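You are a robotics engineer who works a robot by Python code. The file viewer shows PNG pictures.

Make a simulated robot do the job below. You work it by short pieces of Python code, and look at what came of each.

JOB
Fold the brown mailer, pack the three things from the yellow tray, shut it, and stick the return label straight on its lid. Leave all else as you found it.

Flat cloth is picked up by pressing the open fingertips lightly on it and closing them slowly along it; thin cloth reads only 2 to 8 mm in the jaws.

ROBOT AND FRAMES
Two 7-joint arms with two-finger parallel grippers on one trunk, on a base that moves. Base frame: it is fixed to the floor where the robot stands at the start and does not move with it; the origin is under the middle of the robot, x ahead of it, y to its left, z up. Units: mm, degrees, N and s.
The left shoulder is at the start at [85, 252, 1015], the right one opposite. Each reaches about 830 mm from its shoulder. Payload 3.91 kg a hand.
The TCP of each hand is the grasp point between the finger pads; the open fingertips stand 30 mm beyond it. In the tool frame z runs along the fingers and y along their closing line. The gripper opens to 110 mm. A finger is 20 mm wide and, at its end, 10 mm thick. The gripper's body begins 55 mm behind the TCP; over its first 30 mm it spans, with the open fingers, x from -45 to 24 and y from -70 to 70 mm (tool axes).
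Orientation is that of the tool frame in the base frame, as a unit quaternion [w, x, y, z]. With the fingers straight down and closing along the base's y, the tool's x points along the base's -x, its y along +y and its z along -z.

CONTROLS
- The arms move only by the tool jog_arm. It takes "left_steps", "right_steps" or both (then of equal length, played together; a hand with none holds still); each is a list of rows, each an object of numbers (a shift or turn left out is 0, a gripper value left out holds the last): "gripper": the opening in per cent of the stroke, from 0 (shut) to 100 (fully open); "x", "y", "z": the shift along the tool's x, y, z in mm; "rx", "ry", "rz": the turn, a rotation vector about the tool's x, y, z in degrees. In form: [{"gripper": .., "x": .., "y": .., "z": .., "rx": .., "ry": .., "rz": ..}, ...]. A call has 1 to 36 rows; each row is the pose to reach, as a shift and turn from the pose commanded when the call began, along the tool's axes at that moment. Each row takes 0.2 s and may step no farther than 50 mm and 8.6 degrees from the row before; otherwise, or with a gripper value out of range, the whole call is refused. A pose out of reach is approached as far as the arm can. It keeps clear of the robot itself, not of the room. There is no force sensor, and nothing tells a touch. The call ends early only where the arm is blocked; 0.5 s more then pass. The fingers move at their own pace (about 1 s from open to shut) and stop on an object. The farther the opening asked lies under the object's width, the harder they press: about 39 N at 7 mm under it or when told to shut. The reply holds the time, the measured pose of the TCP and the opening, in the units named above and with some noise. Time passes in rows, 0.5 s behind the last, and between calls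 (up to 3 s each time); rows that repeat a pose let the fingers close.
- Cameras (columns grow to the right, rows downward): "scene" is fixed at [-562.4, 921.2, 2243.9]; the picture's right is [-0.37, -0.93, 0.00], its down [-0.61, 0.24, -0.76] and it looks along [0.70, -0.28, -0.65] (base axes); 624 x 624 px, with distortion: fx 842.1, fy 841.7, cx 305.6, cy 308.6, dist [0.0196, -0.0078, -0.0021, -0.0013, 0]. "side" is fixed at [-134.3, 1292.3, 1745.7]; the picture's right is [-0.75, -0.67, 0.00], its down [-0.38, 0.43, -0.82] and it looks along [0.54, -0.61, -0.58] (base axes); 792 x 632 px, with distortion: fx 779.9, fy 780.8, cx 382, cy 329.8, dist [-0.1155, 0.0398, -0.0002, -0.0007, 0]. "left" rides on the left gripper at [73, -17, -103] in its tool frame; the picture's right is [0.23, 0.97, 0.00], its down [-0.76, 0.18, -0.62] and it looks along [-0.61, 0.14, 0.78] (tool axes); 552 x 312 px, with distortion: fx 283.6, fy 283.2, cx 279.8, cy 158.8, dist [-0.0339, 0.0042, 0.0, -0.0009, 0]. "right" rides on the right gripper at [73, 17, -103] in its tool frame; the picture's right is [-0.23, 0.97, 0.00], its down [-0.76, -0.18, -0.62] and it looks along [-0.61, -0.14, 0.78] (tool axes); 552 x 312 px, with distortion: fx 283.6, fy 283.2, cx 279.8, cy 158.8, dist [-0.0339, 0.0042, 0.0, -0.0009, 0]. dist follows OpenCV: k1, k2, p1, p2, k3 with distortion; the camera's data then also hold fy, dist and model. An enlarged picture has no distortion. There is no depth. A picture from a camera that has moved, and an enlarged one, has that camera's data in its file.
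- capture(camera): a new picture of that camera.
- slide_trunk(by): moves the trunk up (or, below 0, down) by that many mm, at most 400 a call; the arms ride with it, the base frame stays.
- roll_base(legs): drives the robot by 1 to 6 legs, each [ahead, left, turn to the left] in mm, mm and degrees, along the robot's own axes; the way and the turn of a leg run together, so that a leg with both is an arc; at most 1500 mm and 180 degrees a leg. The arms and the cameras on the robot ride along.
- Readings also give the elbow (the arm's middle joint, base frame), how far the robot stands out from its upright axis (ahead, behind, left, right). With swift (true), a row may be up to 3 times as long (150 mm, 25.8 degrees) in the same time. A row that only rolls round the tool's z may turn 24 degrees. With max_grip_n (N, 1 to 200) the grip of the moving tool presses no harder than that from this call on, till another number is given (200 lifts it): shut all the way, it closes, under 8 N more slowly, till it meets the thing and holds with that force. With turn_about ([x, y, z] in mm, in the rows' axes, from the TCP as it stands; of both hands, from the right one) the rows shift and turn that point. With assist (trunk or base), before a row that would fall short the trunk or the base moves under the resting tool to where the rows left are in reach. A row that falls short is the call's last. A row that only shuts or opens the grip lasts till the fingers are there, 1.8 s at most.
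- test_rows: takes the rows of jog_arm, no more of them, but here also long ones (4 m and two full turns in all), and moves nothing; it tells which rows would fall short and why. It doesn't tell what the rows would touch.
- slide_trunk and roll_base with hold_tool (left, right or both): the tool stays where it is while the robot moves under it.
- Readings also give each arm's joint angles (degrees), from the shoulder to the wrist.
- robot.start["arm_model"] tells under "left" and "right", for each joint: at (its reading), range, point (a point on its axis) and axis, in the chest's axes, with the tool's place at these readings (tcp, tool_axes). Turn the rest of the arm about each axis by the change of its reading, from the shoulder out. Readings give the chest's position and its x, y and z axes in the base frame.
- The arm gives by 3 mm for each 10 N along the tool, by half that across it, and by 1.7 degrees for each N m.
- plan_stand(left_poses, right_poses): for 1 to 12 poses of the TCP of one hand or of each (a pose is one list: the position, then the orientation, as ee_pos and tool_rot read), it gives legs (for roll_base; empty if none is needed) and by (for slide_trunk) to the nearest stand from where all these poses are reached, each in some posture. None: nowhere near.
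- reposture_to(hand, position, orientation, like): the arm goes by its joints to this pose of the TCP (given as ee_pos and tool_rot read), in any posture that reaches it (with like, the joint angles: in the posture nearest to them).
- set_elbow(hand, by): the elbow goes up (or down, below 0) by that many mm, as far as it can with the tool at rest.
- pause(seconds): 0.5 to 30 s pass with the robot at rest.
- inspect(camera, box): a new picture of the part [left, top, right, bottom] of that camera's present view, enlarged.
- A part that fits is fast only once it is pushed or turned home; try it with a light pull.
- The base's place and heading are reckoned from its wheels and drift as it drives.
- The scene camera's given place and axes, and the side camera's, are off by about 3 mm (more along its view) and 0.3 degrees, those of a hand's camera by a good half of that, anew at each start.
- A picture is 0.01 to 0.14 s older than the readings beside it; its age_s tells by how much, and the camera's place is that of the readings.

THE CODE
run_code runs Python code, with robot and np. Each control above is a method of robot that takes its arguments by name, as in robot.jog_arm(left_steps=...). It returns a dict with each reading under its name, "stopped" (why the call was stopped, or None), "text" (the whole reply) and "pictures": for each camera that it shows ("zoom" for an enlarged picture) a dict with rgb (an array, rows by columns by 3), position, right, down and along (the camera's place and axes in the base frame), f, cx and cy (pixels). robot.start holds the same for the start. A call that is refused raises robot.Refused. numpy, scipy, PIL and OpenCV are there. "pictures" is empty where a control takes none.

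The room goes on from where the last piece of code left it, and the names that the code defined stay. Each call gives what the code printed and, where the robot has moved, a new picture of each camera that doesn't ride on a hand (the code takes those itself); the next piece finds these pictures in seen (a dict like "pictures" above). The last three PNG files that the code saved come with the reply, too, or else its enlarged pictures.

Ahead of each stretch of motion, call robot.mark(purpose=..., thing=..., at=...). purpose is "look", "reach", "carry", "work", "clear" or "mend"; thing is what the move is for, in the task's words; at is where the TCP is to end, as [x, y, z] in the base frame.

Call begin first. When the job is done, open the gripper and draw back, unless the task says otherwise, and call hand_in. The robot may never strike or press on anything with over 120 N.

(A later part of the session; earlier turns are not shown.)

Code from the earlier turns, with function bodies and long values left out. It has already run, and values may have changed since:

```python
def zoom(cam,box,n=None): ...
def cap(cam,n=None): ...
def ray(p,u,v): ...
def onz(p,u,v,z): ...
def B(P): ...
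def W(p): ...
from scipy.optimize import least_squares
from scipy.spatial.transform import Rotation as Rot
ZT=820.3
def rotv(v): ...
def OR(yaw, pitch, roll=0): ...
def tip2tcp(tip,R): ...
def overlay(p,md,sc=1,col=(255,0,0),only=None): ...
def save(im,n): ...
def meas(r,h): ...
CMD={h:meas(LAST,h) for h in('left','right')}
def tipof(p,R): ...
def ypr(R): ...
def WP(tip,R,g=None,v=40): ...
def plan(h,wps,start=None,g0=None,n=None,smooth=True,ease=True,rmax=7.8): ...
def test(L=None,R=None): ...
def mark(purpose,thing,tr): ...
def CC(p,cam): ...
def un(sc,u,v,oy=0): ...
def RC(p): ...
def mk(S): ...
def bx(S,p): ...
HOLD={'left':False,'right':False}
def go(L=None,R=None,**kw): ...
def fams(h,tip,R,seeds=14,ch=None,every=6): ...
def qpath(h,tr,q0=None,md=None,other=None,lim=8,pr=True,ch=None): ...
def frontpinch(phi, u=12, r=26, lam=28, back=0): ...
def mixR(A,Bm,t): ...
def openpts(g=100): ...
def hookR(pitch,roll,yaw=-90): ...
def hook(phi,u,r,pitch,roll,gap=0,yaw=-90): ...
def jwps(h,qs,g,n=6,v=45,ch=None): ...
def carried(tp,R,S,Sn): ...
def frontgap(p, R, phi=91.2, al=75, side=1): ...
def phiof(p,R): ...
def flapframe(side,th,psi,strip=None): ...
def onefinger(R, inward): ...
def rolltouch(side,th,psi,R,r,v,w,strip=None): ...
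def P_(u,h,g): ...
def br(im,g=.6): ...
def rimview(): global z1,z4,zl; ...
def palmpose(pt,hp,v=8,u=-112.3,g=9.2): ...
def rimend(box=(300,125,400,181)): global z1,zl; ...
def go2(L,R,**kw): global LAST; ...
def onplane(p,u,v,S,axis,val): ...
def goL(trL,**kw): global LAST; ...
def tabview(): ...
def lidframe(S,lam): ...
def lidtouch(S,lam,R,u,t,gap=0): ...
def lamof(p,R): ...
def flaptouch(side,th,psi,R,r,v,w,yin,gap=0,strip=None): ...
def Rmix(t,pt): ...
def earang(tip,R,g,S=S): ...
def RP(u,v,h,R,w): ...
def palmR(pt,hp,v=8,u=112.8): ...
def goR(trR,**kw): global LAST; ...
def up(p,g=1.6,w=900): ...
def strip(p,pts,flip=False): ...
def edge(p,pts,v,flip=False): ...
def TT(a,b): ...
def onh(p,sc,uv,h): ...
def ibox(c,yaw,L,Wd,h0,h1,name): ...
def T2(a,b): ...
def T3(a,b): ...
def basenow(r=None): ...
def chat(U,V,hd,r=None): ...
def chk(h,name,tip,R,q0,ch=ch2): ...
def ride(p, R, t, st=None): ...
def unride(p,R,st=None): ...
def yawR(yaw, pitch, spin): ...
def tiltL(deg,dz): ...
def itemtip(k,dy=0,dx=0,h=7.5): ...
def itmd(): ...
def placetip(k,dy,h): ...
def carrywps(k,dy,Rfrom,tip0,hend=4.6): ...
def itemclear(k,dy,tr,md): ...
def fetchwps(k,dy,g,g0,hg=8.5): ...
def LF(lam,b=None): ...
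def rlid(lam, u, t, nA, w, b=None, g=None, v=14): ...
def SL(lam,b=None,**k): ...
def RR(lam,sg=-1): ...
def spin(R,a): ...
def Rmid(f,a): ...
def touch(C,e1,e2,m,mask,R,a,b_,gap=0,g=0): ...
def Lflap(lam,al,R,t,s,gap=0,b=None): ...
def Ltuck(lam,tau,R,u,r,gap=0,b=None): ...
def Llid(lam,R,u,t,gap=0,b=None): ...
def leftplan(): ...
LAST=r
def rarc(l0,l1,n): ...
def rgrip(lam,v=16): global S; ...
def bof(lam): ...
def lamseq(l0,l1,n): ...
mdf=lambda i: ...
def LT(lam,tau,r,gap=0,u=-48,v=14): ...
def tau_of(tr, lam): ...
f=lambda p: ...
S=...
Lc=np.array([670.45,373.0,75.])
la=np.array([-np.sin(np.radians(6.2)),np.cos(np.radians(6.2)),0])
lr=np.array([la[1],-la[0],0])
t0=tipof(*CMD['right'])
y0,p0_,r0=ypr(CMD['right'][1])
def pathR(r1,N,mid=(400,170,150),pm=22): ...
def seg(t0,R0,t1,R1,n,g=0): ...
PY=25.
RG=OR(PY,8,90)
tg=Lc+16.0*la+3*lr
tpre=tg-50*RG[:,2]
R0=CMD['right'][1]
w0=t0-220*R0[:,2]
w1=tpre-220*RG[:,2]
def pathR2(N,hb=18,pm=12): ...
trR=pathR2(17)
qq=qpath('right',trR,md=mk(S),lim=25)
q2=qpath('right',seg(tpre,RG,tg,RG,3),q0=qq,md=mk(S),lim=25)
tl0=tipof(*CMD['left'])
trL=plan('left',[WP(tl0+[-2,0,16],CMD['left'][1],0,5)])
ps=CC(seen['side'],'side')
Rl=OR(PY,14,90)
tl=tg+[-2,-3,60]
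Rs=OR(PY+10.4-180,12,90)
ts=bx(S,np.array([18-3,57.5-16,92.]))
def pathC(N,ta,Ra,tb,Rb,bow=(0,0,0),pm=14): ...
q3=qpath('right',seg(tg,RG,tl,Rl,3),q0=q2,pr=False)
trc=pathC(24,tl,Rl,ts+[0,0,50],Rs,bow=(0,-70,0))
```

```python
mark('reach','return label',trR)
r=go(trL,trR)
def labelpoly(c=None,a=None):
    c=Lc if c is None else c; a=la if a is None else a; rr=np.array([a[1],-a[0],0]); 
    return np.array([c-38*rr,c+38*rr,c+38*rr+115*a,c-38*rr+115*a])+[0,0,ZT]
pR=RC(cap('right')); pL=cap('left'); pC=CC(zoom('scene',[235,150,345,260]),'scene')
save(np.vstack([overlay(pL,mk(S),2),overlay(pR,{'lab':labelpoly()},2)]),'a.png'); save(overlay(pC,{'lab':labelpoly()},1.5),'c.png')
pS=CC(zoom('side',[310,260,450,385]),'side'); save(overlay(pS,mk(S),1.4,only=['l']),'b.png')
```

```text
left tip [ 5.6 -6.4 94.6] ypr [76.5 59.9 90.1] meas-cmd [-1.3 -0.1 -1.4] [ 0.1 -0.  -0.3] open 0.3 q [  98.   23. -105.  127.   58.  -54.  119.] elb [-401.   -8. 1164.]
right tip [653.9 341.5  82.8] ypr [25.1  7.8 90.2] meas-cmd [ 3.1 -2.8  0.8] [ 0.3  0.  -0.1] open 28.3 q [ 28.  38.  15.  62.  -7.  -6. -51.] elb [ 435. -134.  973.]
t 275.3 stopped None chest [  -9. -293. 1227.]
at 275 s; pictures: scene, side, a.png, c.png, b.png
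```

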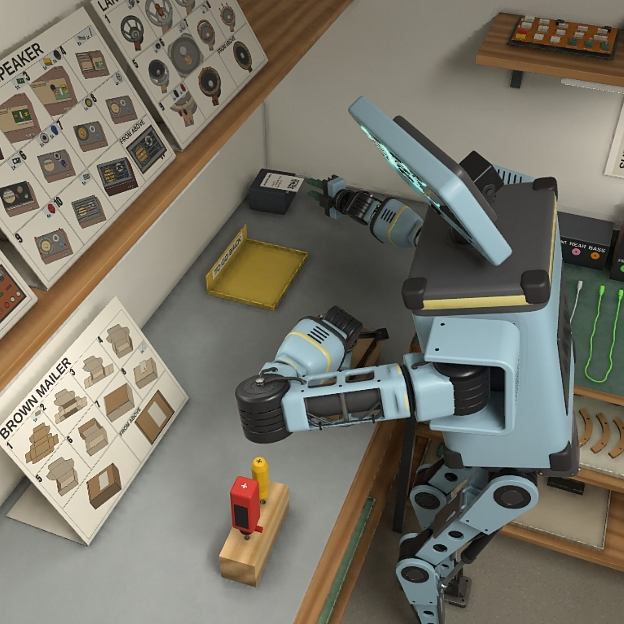

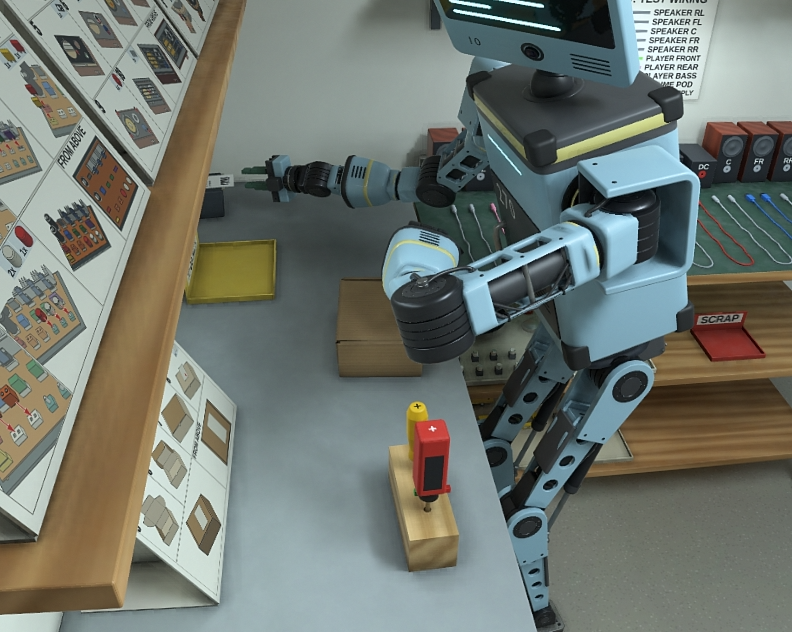

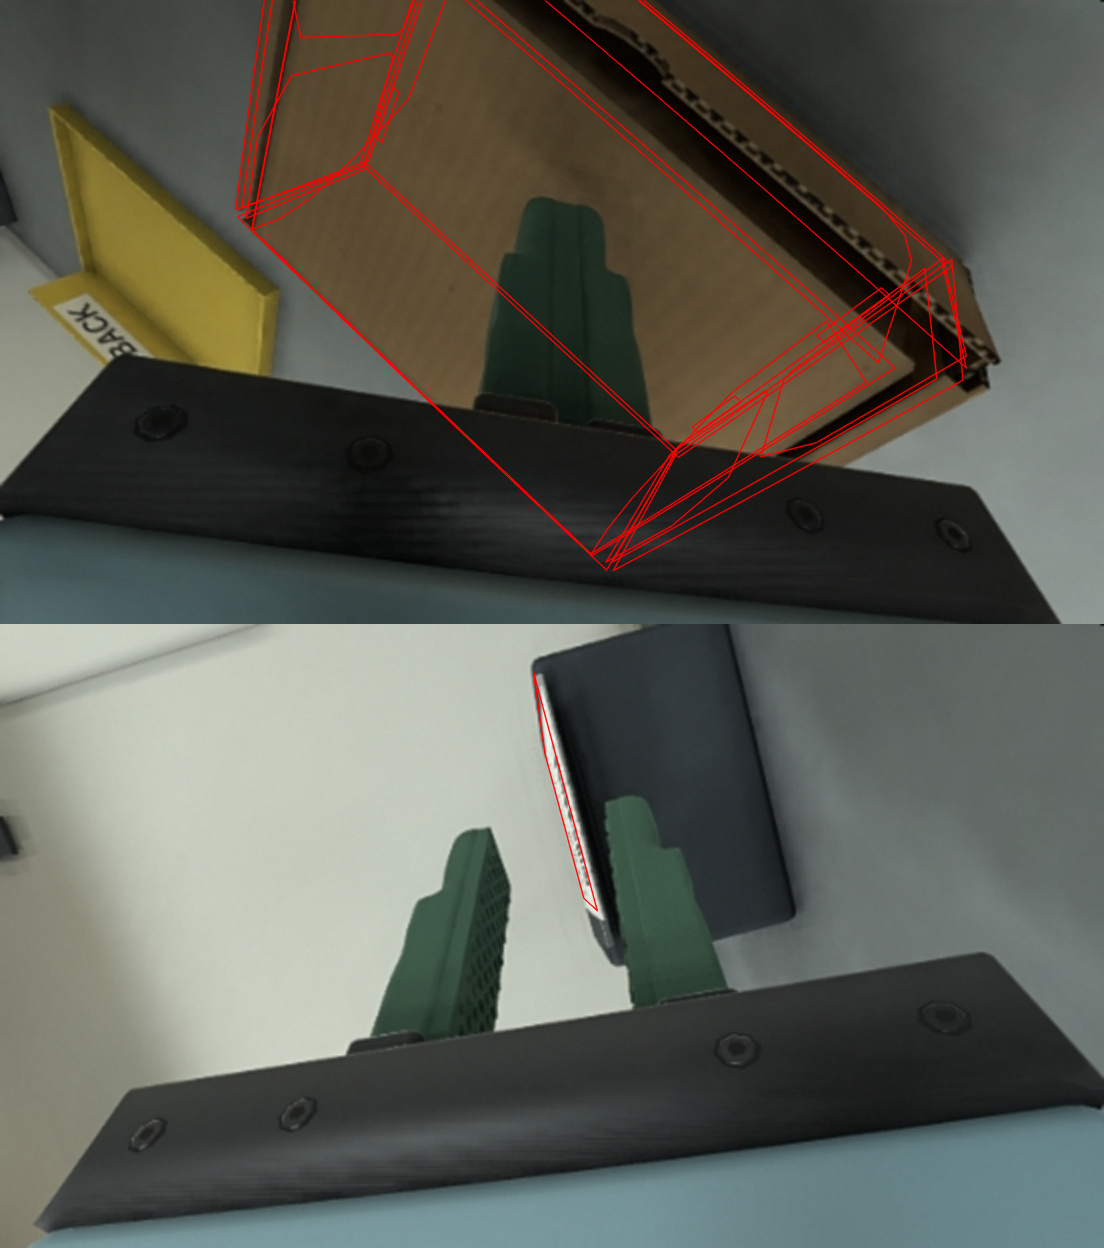

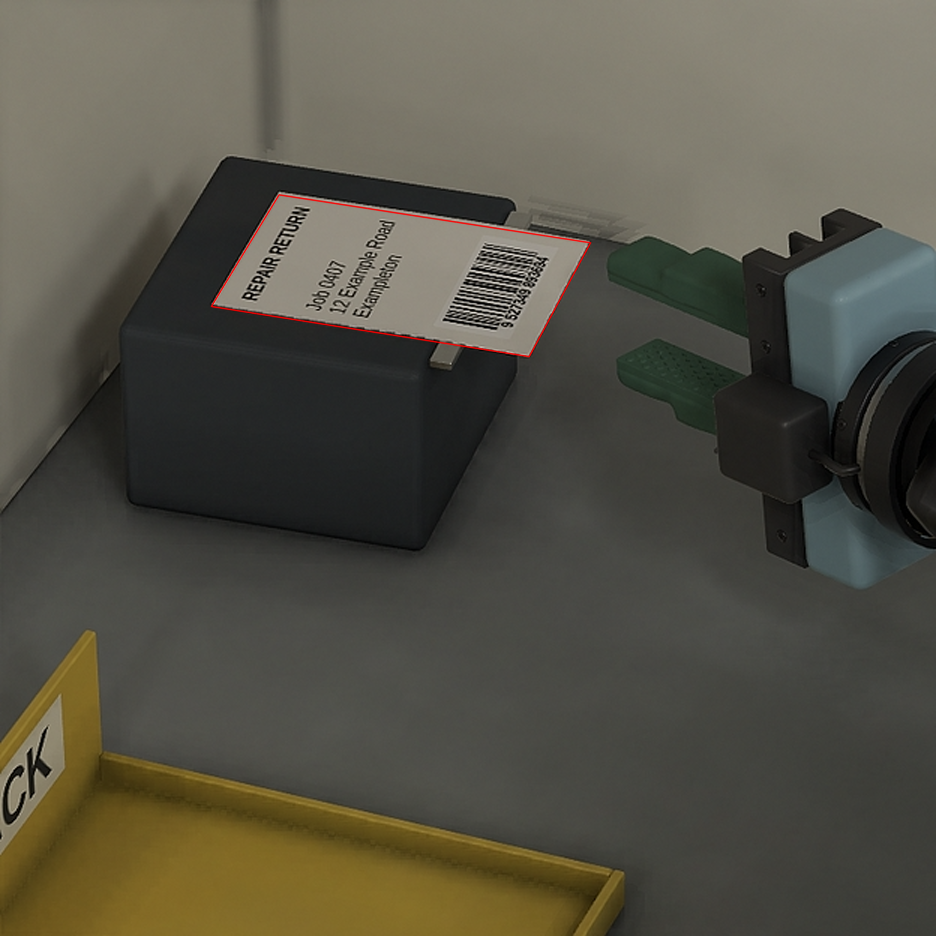

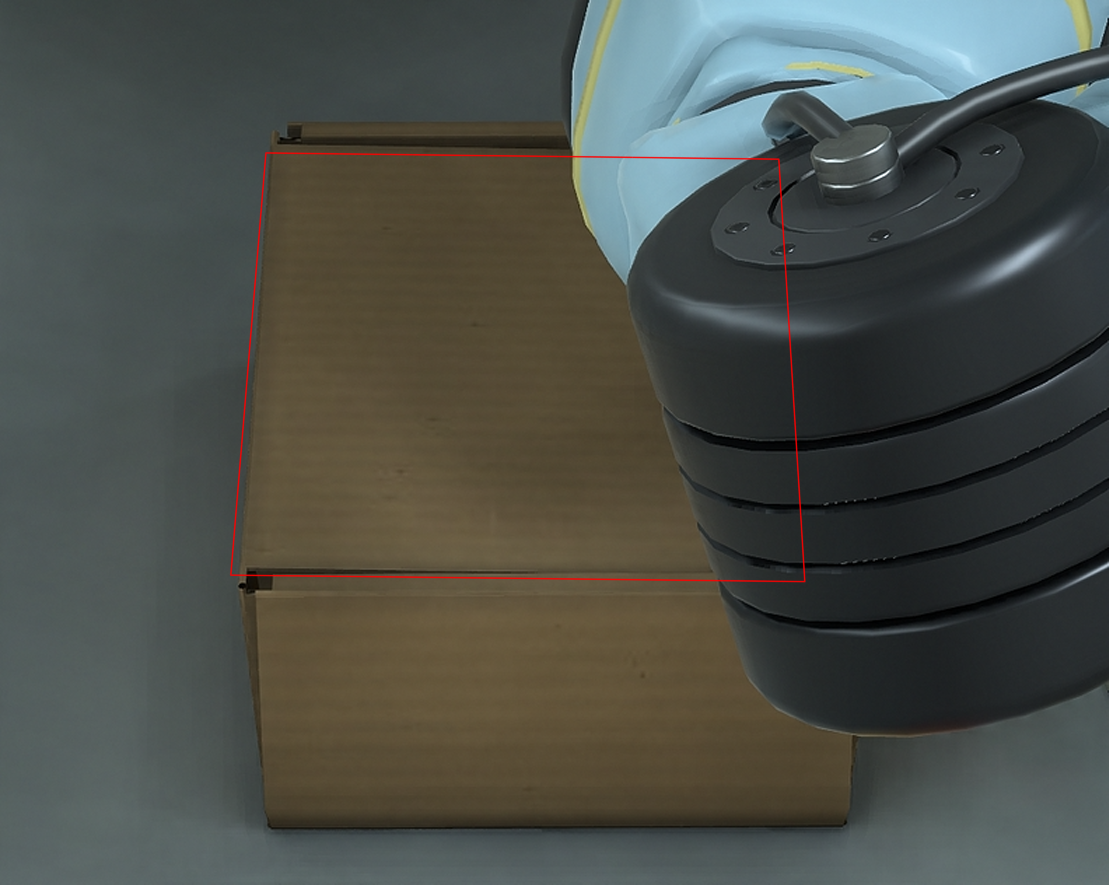

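```python
pz=RC(zoom('right',[200,10,400,180])); print(pz['rgb'].shape)
save(overlay(pz,{'lab':labelpoly()},2.2),'a.png')
pC=CC(zoom('scene',[275,165,335,215]),'scene')
pm,Rm=meas(LAST,'right')
def fingbox(p,R,g):
    o=g*1.1/2; d={}
    for s_ in(1,-1):
        d['f%d'%s_]=np.array([[-10,s_*o,30],[10,s_*o,30],[10,s_*o,-20],[-10,s_*o,-20]])@R.T+p
        d['e%d'%s_]=np.array([[-10,s_*o,30],[10,s_*o,30],[10,s_*(o+10),30],[-10,s_*(o+10),30]])@R.T+p
    return d
print(pm,tipof(pm,Rm))
fb=fingbox(pm,Rm,28.3/1.1)
save(overlay(pC,{**fb,'lab':labelpoly()},1.8),'c.png')
pS=CC(zoom('side',[205,155,285,215]),'side'); save(overlay(pS,{**fb,'lab':labelpoly()},1.4),'b.png')
```

```text
(315, 552, 3)
[641.33 314.62 907.2 ] [653.93 341.54  82.84]
at 275 s; pictures: a.png, c.png, b.png
```

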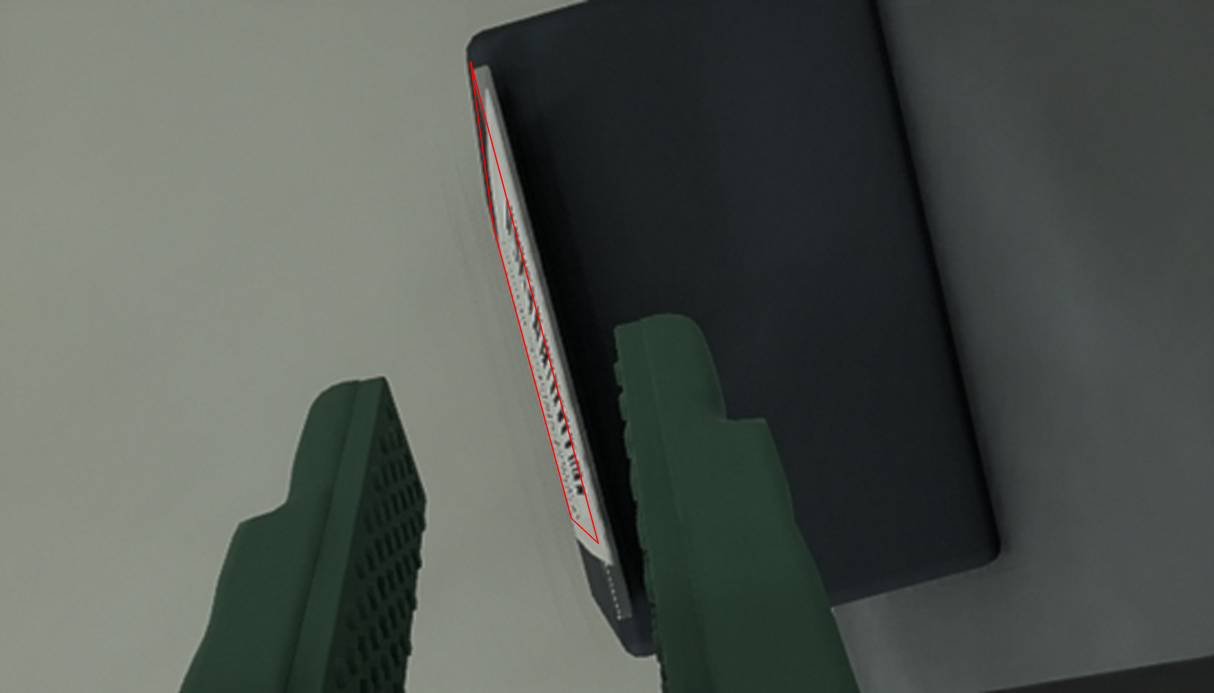

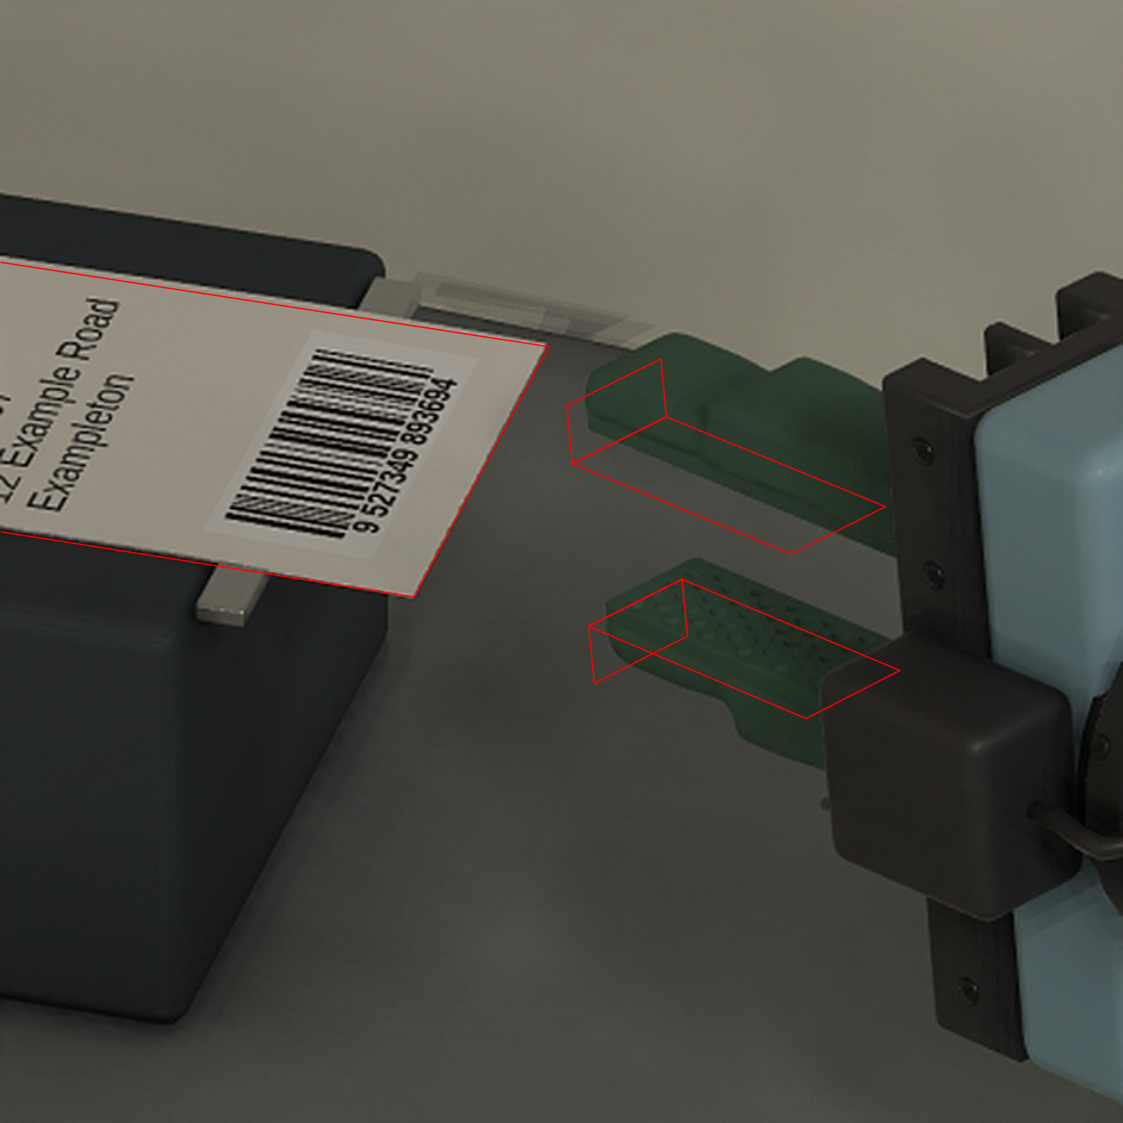

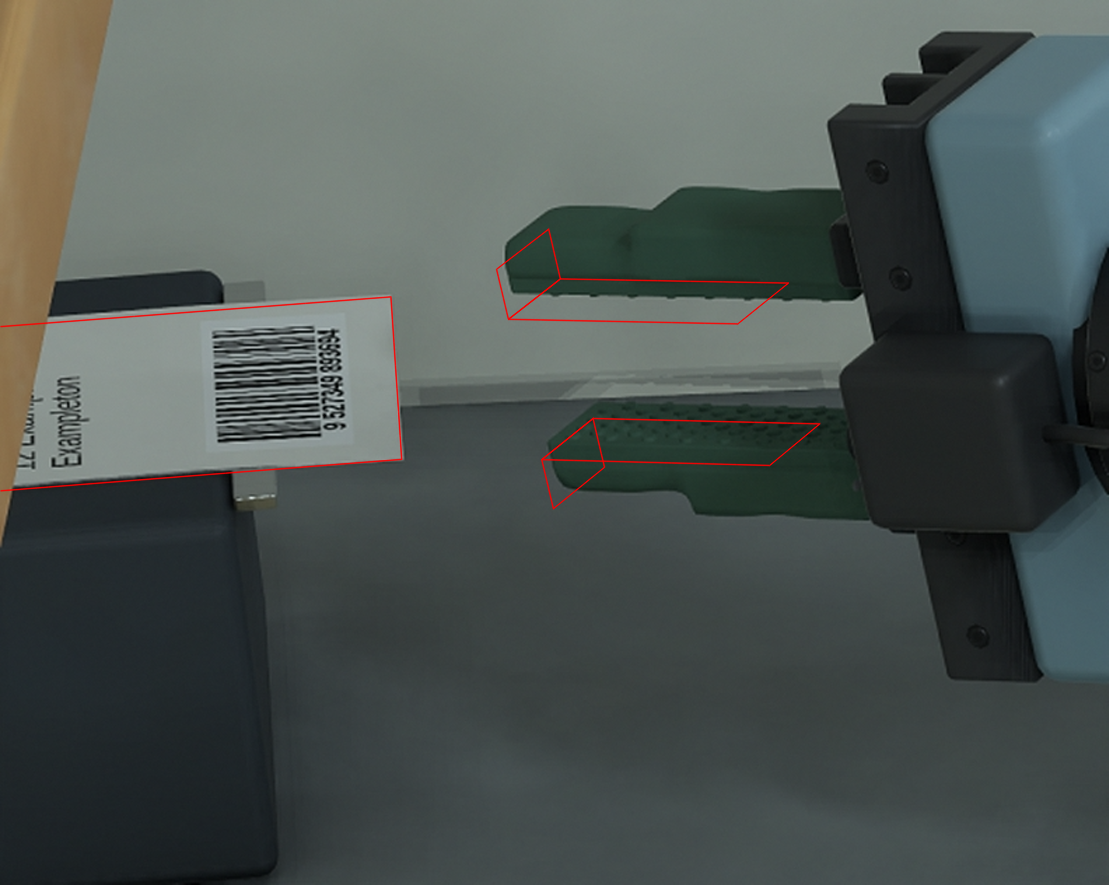

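```python
LP=labelpoly()
def dist(p,uv,P):
    o,d=ray(p,*uv); Pw=W(P); return (Pw-o)-d*((Pw-o)@d)
def res(x):
    dl=x[:3]; e=x[3:6]   # dl: hand coords minus fixed-camera coords at the hand; e: error of the label's fixed-camera place
    r=[dist(pz,un(2.2,487,90),LP[0]+e+dl),dist(pz,un(2.2,610,563),LP[1]+e+dl),dist(pz,un(2.2,577,540),LP[2]+e+dl)*.5]
    r+=[dist(pC,un(1.8,590,431),fb['f-1'][0]-dl),dist(pC,un(1.8,606,601),fb['f1'][0]-dl),dist(pC,un(1.8,697,557),fb['f1'][1]-dl)]
    r+=[dist(pS,un(1.4,513,292),fb['f-1'][0]-dl),dist(pS,un(1.4,547,443),fb['f1'][0]-dl)]
    r+=[dist(pC,un(1.8,414,598),LP[0]+e),dist(pC,un(1.8,550,344),LP[1]+e),dist(pS,un(1.4,403,461),LP[0]+e),dist(pS,un(1.4,391,296),LP[1]+e)]
    return np.concatenate(r+[x*.05])
s=least_squares(res,np.zeros(6)); print(s.x.round(1),np.linalg.norm(s.fun[:-6].reshape(-1,3),axis=1).round(1))
print('label shift in hand coords',(s.x[:3]+s.x[3:]).round(1))
for uv,pp,sc in(((245,624),pC,1.8),((422,285),pC,1.8)): print(B(onz(pp,*un(sc,*uv),ZT+73)).round(1))
```

```text
[-11.7  -7.6   1.3  -4.6  -9.5   1.6] [80.3 60.1 31.5  5.6  6.   5.9  7.6  7.5  7.3  7.4  8.6  8.8]
label shift in hand coords [-16.3 -17.    2.9]
[618.1 391.4 893.3]
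[720.3 404.  893.3]
at 275 s; pictures: none, as the robot has not moved
```

```python
def res(x):
    dl=x[:3]; e=x[3:6]
    r=[dist(pz,un(2.2,487,90),LP[1]+e+dl),dist(pz,un(2.2,610,563),LP[0]+e+dl),dist(pz,un(2.2,577,540),LP[3]+e+dl)*.5]
    r+=[dist(pC,un(1.8,590,431),fb['f-1'][0]-dl),dist(pC,un(1.8,606,601),fb['f1'][0]-dl),dist(pC,un(1.8,697,557),fb['f1'][1]-dl)]
    r+=[dist(pS,un(1.4,513,292),fb['f-1'][0]-dl),dist(pS,un(1.4,547,443),fb['f1'][0]-dl)]
    r+=[dist(pC,un(1.8,414,598),LP[0]+e),dist(pC,un(1.8,550,344),LP[1]+e),dist(pS,un(1.4,403,461),LP[0]+e),dist(pS,un(1.4,391,296),LP[1]+e)]
    return np.concatenate(r+[x*.05])
s=least_squares(res,np.zeros(6)); print(s.x.round(1),np.linalg.norm(s.fun[:-6].reshape(-1,3),axis=1).round(1))
dL_=s.x[:3]+s.x[3:]; print('label shift in hand coords',dL_.round(1))
for P in([618.1,391.4],[720.3,404.0]): print('bar depth',(np.array(P)-Lc[:2])@la[:2])
print(CMD['right'][0]-pm)
```

```text
[-5.2  0.7 -1.6  0.5  0.  -0.1] [0.3 0.9 1.1 1.1 0.2 0.5 1.3 0.7 0.6 0.1 0.6 0.2]
label shift in hand coords [-4.7  0.8 -1.7]
bar depth 23.946144008300877
bar depth 25.434912001196547
[-3.11  2.81 -0.77]
at 275 s; pictures: none, as the robot has not moved
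```

```python
tg=Lc+dL_+15.3*la+2*lr+[0,0,0.3]
trR=plan('right',[WP(tg,RG,14,13)])
print(len(trR)); mark('reach','return label',trR)
r=go(None,trR)
def look_label(box=(270,160,335,215)):
    global pC,pS,pz,fb,pm,Rm
    pm,Rm=meas(LAST,'right'); fb=fingbox(pm-np.array([-5.2,.7,-1.6]),Rm,LAST['right_opening']/1.1)
    pC=CC(zoom('scene',list(box)),'scene'); save(overlay(pC,{**fb,'lab':labelpoly()},1.6),'c.png')
    pS=CC(zoom('side',[200,150,285,215]),'side'); save(overlay(pS,{**fb,'lab':labelpoly()},1.3),'b.png')
    pz=RC(cap('right')); save(overlay(pz,{'lab':labelpoly()+dL_},2.2),'a.png')
look_label()
```

```text
5
left tip [ 5.6 -6.1 94.5] ypr [76.5 59.9 90.1] meas-cmd [-1.4  0.2 -1.5] [ 0.1 -0.  -0.3] open 0.3 q [  98.   23. -105.  127.   58.  -54.  119.] elb [-401.   -8. 1164.]
right tip [667.7 387.3  73.1] ypr [25.1  8.  89.8] meas-cmd [ 1.6 -1.9 -0.5] [-0.  -0.2 -0.1] open 15.7 q [ 45.  38.   9.  39.  -9.   3. -53.] elb [ 425.  -71. 1006.]
t 276.6 stopped None chest [  -9. -293. 1227.]
at 277 s; pictures: scene, side, c.png, b.png, a.png
```

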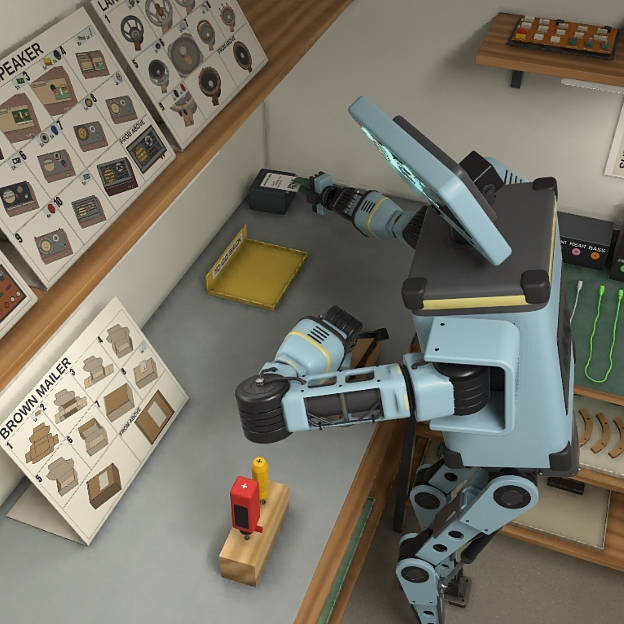

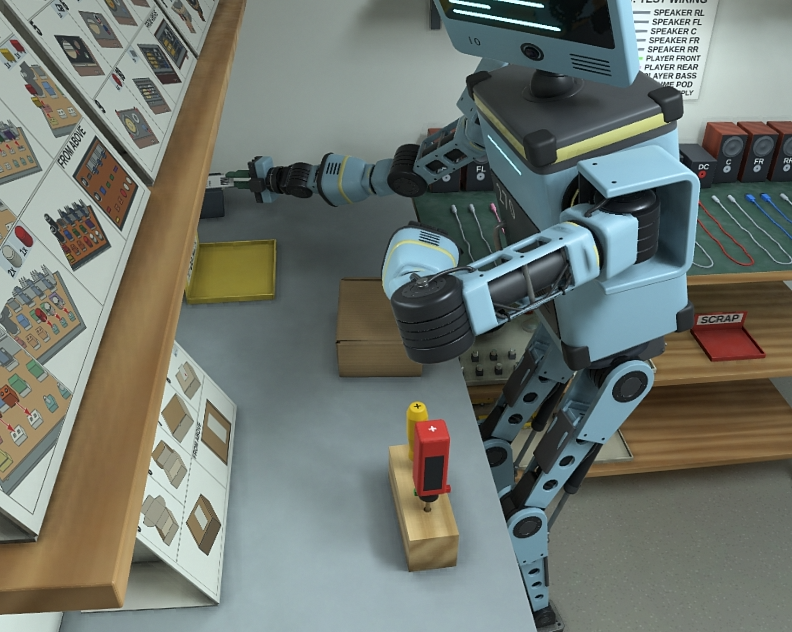

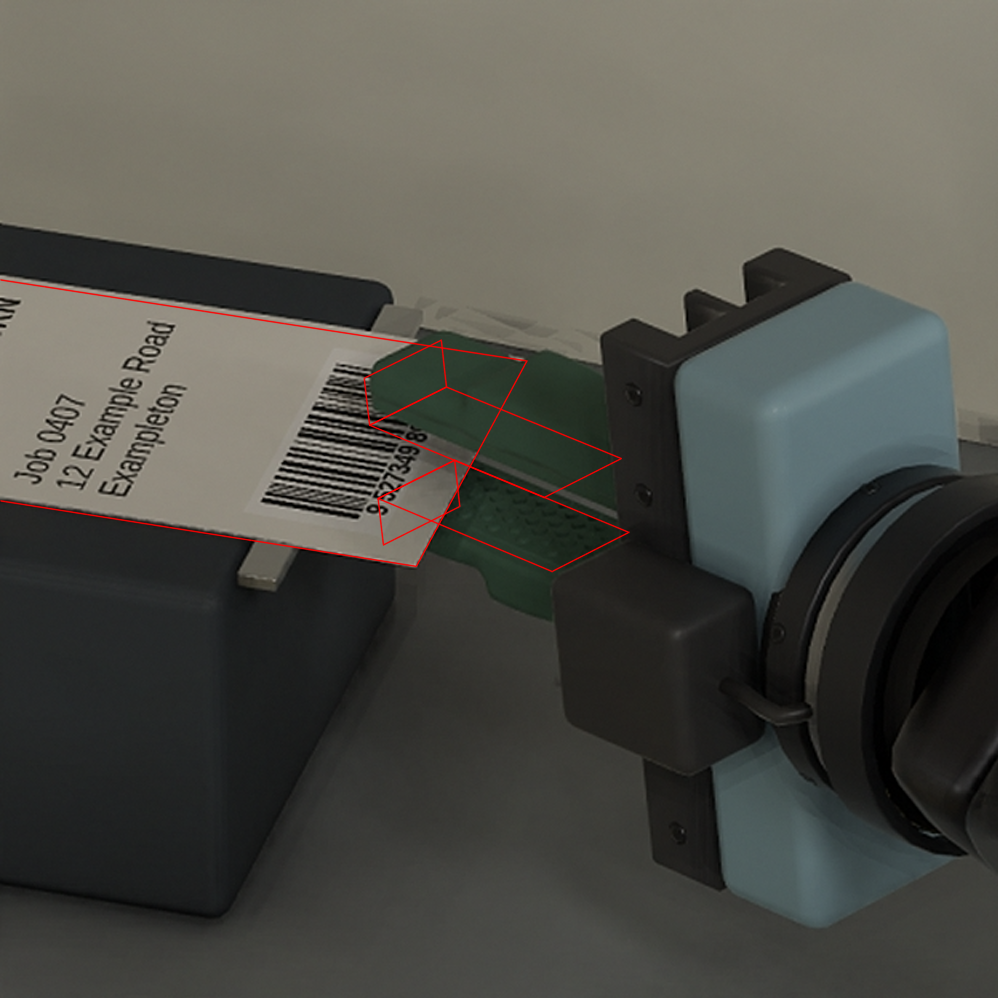

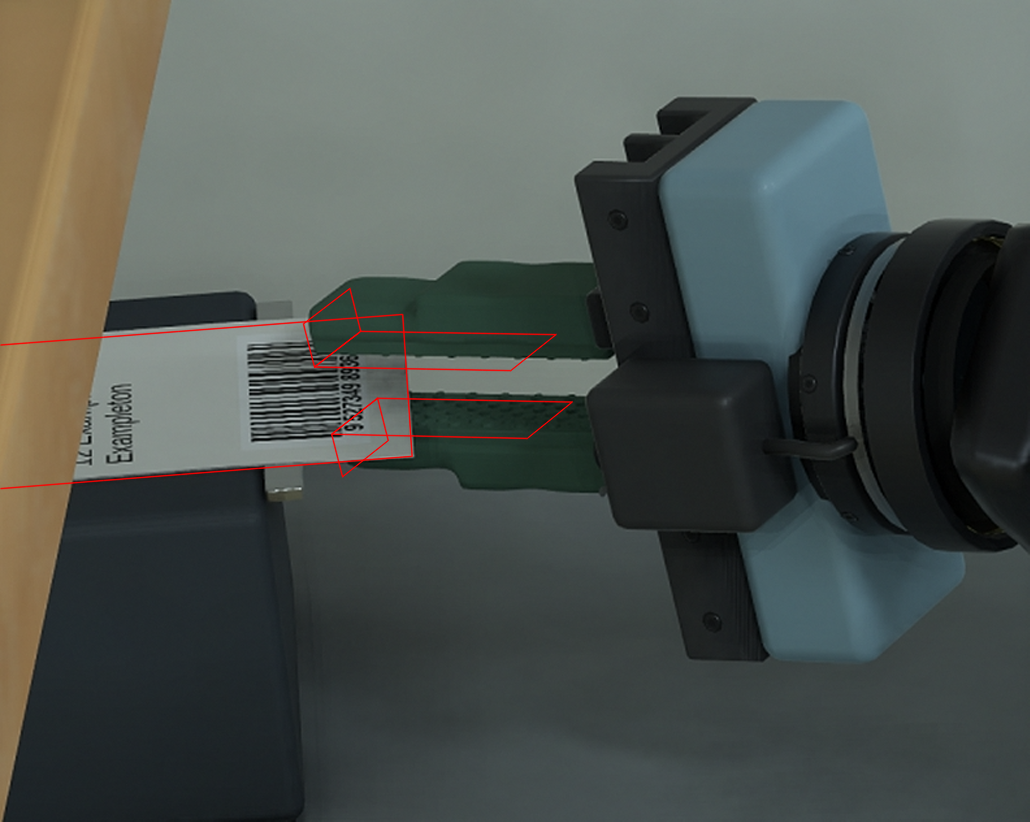

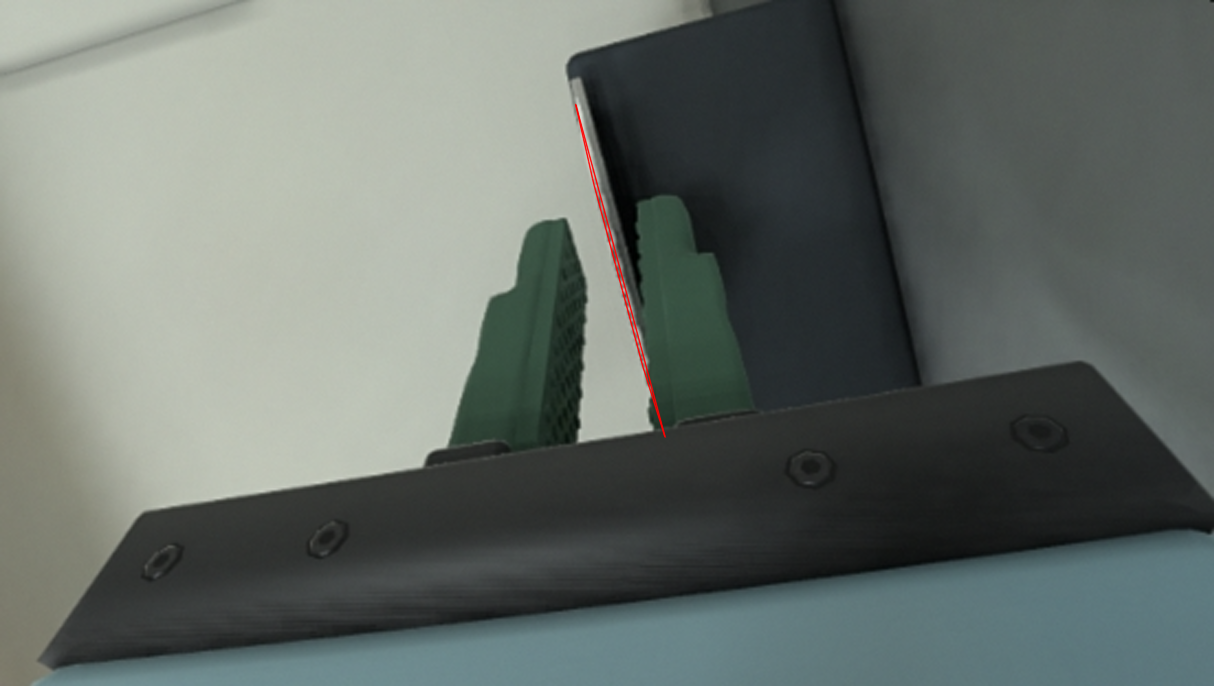

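```python
tg2=tg+2.0*la
p2=tip2tcp(tg2,RG)
trR=[(p2,RG,10.),(p2,RG,0.)]
mark('reach','return label',trR)
r=go(None,trR,max_grip_n=30)
HOLD['right']=True
look_label((245,155,335,220))
```

```text
left tip [ 5.4 -6.5 94.4] ypr [76.5 59.9 90.1] meas-cmd [-1.6 -0.2 -1.6] [ 0.1 -0.  -0.3] open 0.3 q [  97.   23. -105.  127.   58.  -54.  119.] elb [-401.   -8. 1164.]
right tip [667.1 388.2  77.2] ypr [25.2  7.1 88.9] meas-cmd [ 1.1 -3.   3.1] [ 0.3 -1.4 -0. ] open 0.1 q [ 46.  38.  10.  38. -11.   4. -54.] elb [ 426.  -66. 1007.]
t 277.8 stopped None chest [ -10. -294. 1227.]
at 278 s; pictures: scene, side, c.png, b.png, a.png
```

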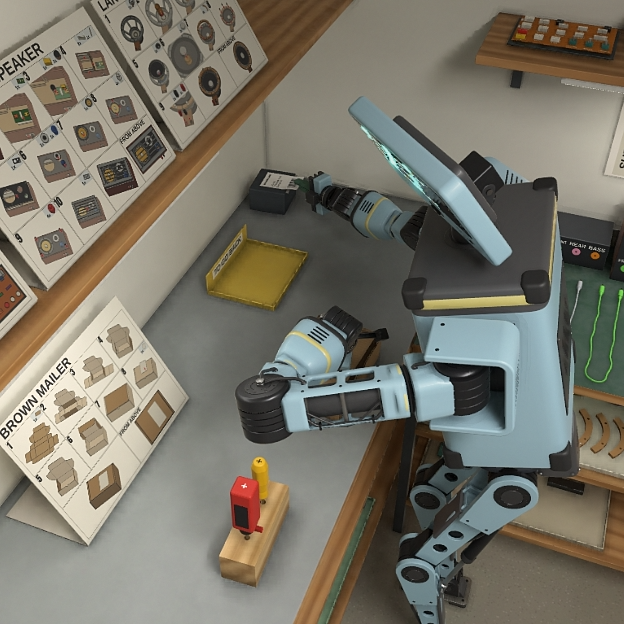

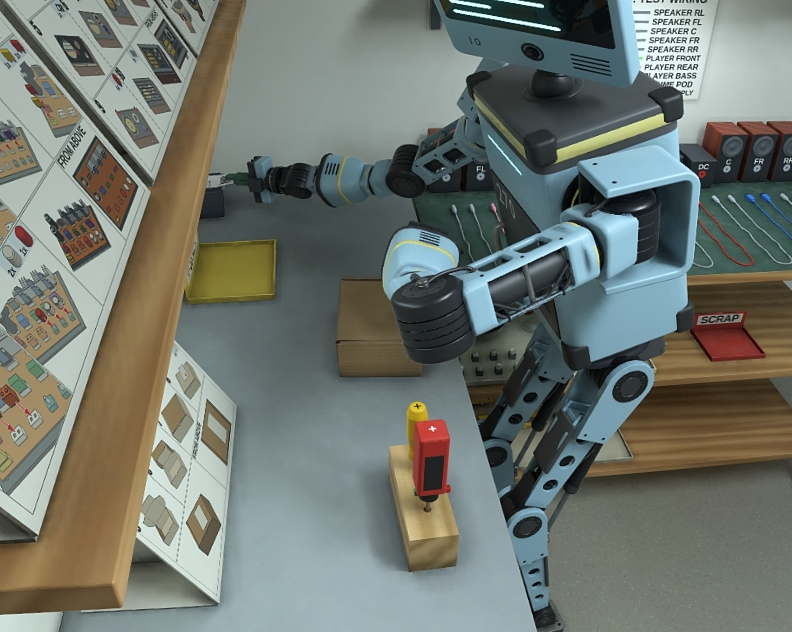

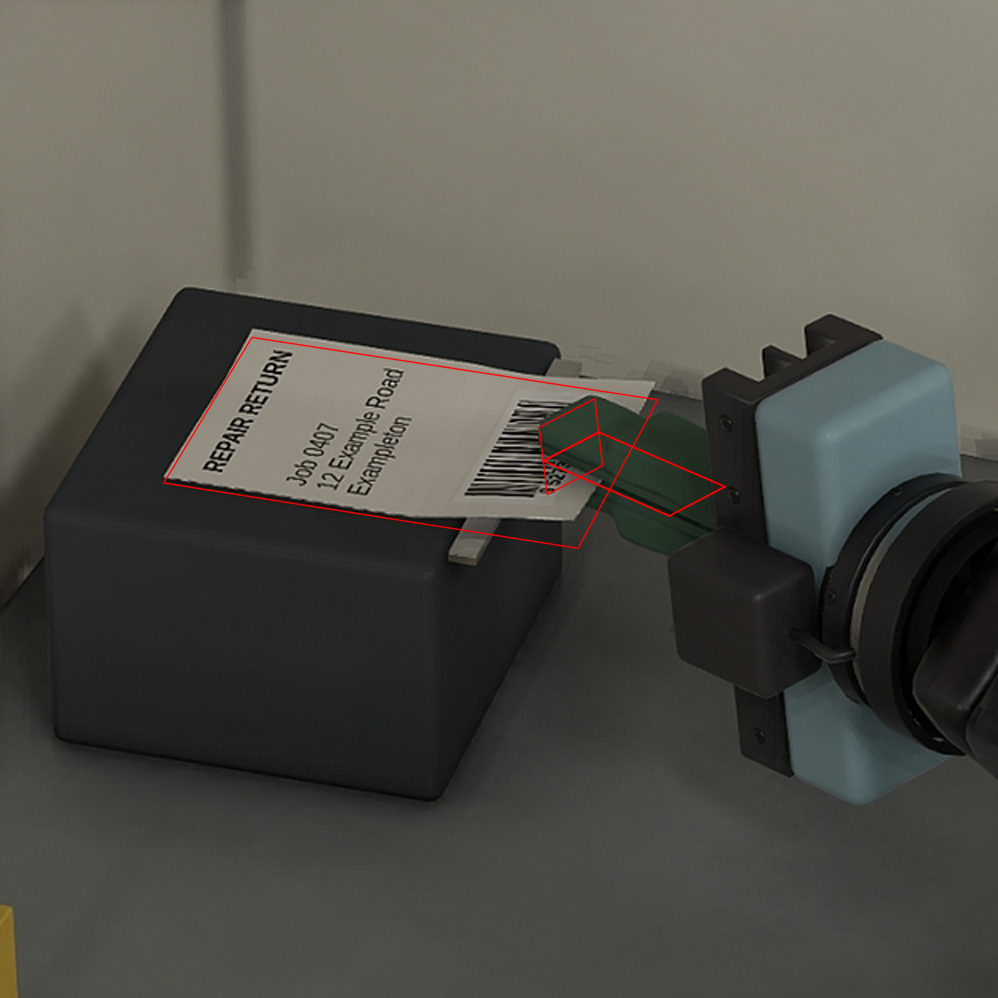

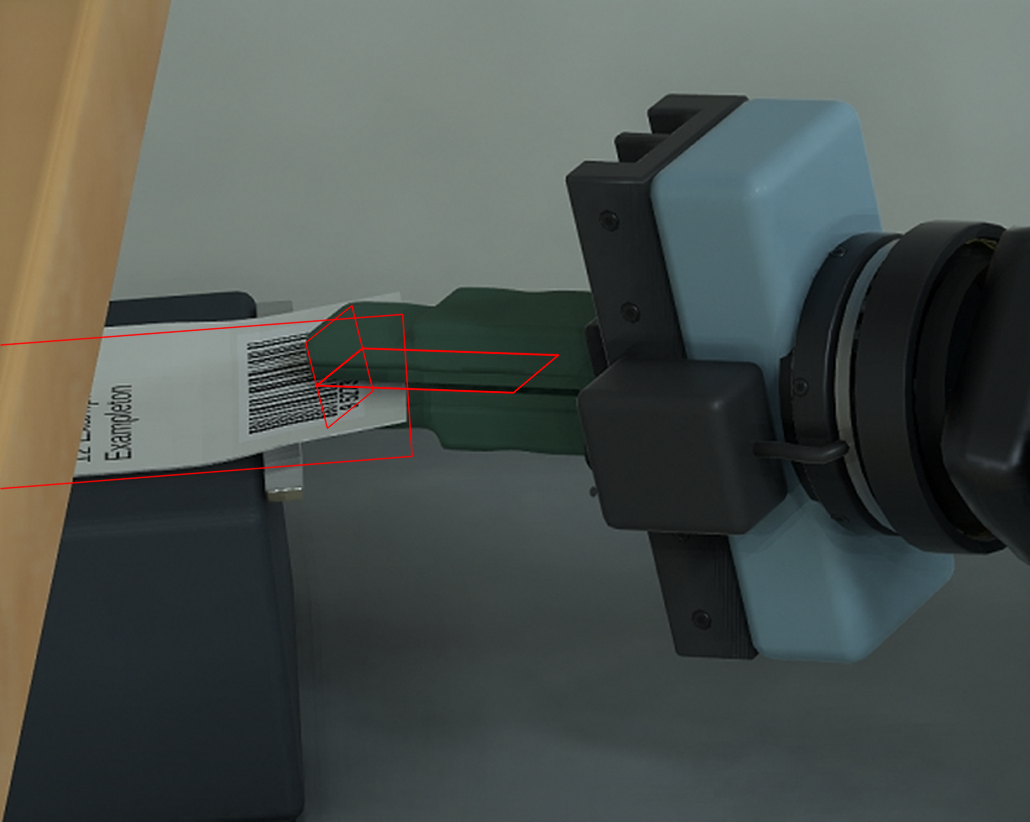

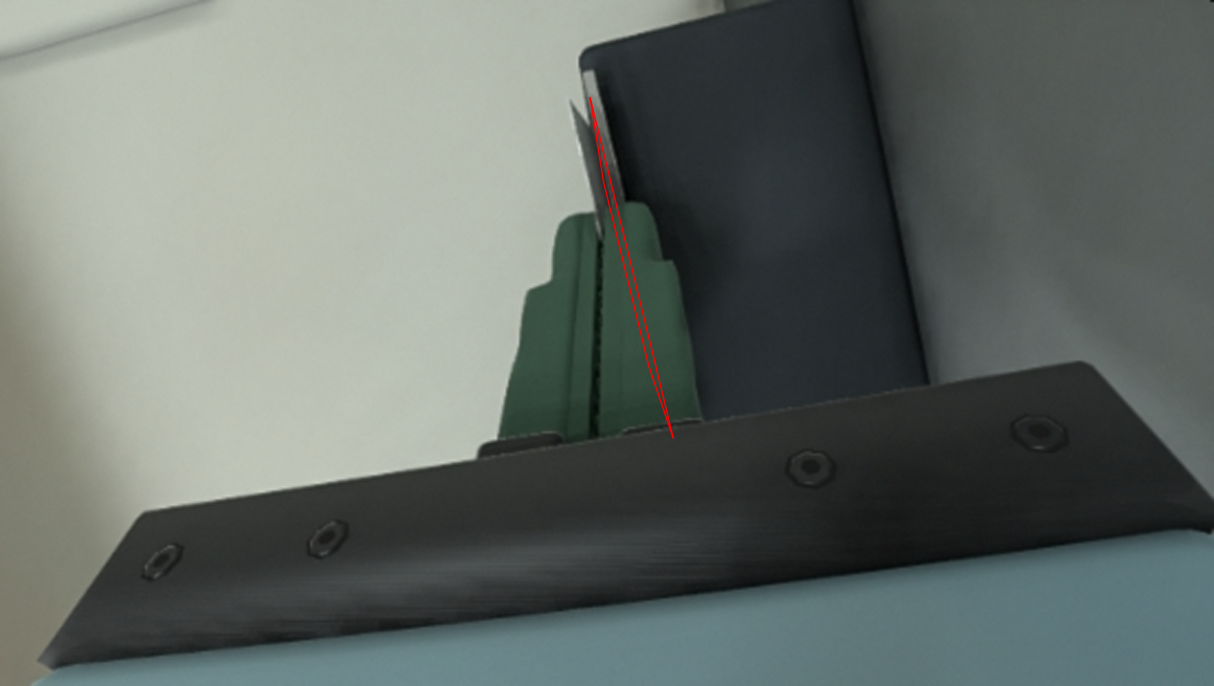

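```python
def RLb(th,yaw=PY,axis=None):   # hand frame with the label sloping down by th from the fingers
    a=lr if axis is None else axis; return rotv(-np.radians(th)*a)@OR(yaw,0,90)
print(np.round(ypr(RLb(18)),1))
t2=tg2+[0,0,1]
wps=[WP(t2+[0,0,14]+1.5*la,RLb(12),0,9),WP(t2+[0,0,30]+5.5*la,RLb(17),0,11),WP(t2+[0,0,44]+10*la,RLb(20),0,11)]
trR=plan('right',wps); print(len(trR))
qpath('right',trR,md=mk(S),lim=20)
t=test(None,trR)
if 'every row' in t['text']:
    mark('carry','return label',trR); r=go(None,trR); look_label((240,140,335,220))
```

```text
[26.3 15.3 80.4]
6
0 [666. 391.  78.] [ 45.  39.   7.  40. -10.   2. -53.]  [ 428.  -66. 1010.] {} {}
1 [666. 392.  86.] [ 44.  41.   4.  43. -10.  -2. -52.]  [ 436.  -71. 1013.] {} {}
2 [666. 394.  95.] [ 44.  44.  -2.  46.  -7.  -7. -50.]  [ 448.  -76. 1022.] {} {}
3 [665. 397. 104.] [ 45.  48.  -9.  49.  -2. -12. -50.]  [ 462.  -78. 1035.] {} {}
4 [665. 399. 114.] [ 46.  50. -14.  50.   3. -15. -50.]  [ 471.  -77. 1047.] {} {}
5 [665. 401. 119.] [ 47.  52. -17.  51.   6. -17. -51.]  [ 474.  -76. 1053.] {} {}
every row is in reach
left tip [ 5.6 -6.2 94.8] ypr [76.5 59.9 90.1] meas-cmd [-1.3  0.1 -1.2] [ 0.1 -0.  -0.3] open 0.3 q [  98.   23. -105.  128.   58.  -54.  119.] elb [-401.   -8. 1162.]
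right tip [666.9 397.7 119.7] ypr [26.9 16.9 79. ] meas-cmd [ 2.  -3.4  1. ] [-0.  -0.3 -0.2] open 0.1 q [ 46.  51. -12.  52.   6. -18. -55.] elb [ 471.  -79. 1046.]
t 279.3 stopped None chest [ -10. -293. 1224.]
at 279 s; pictures: scene, side, c.png, b.png, a.png
```

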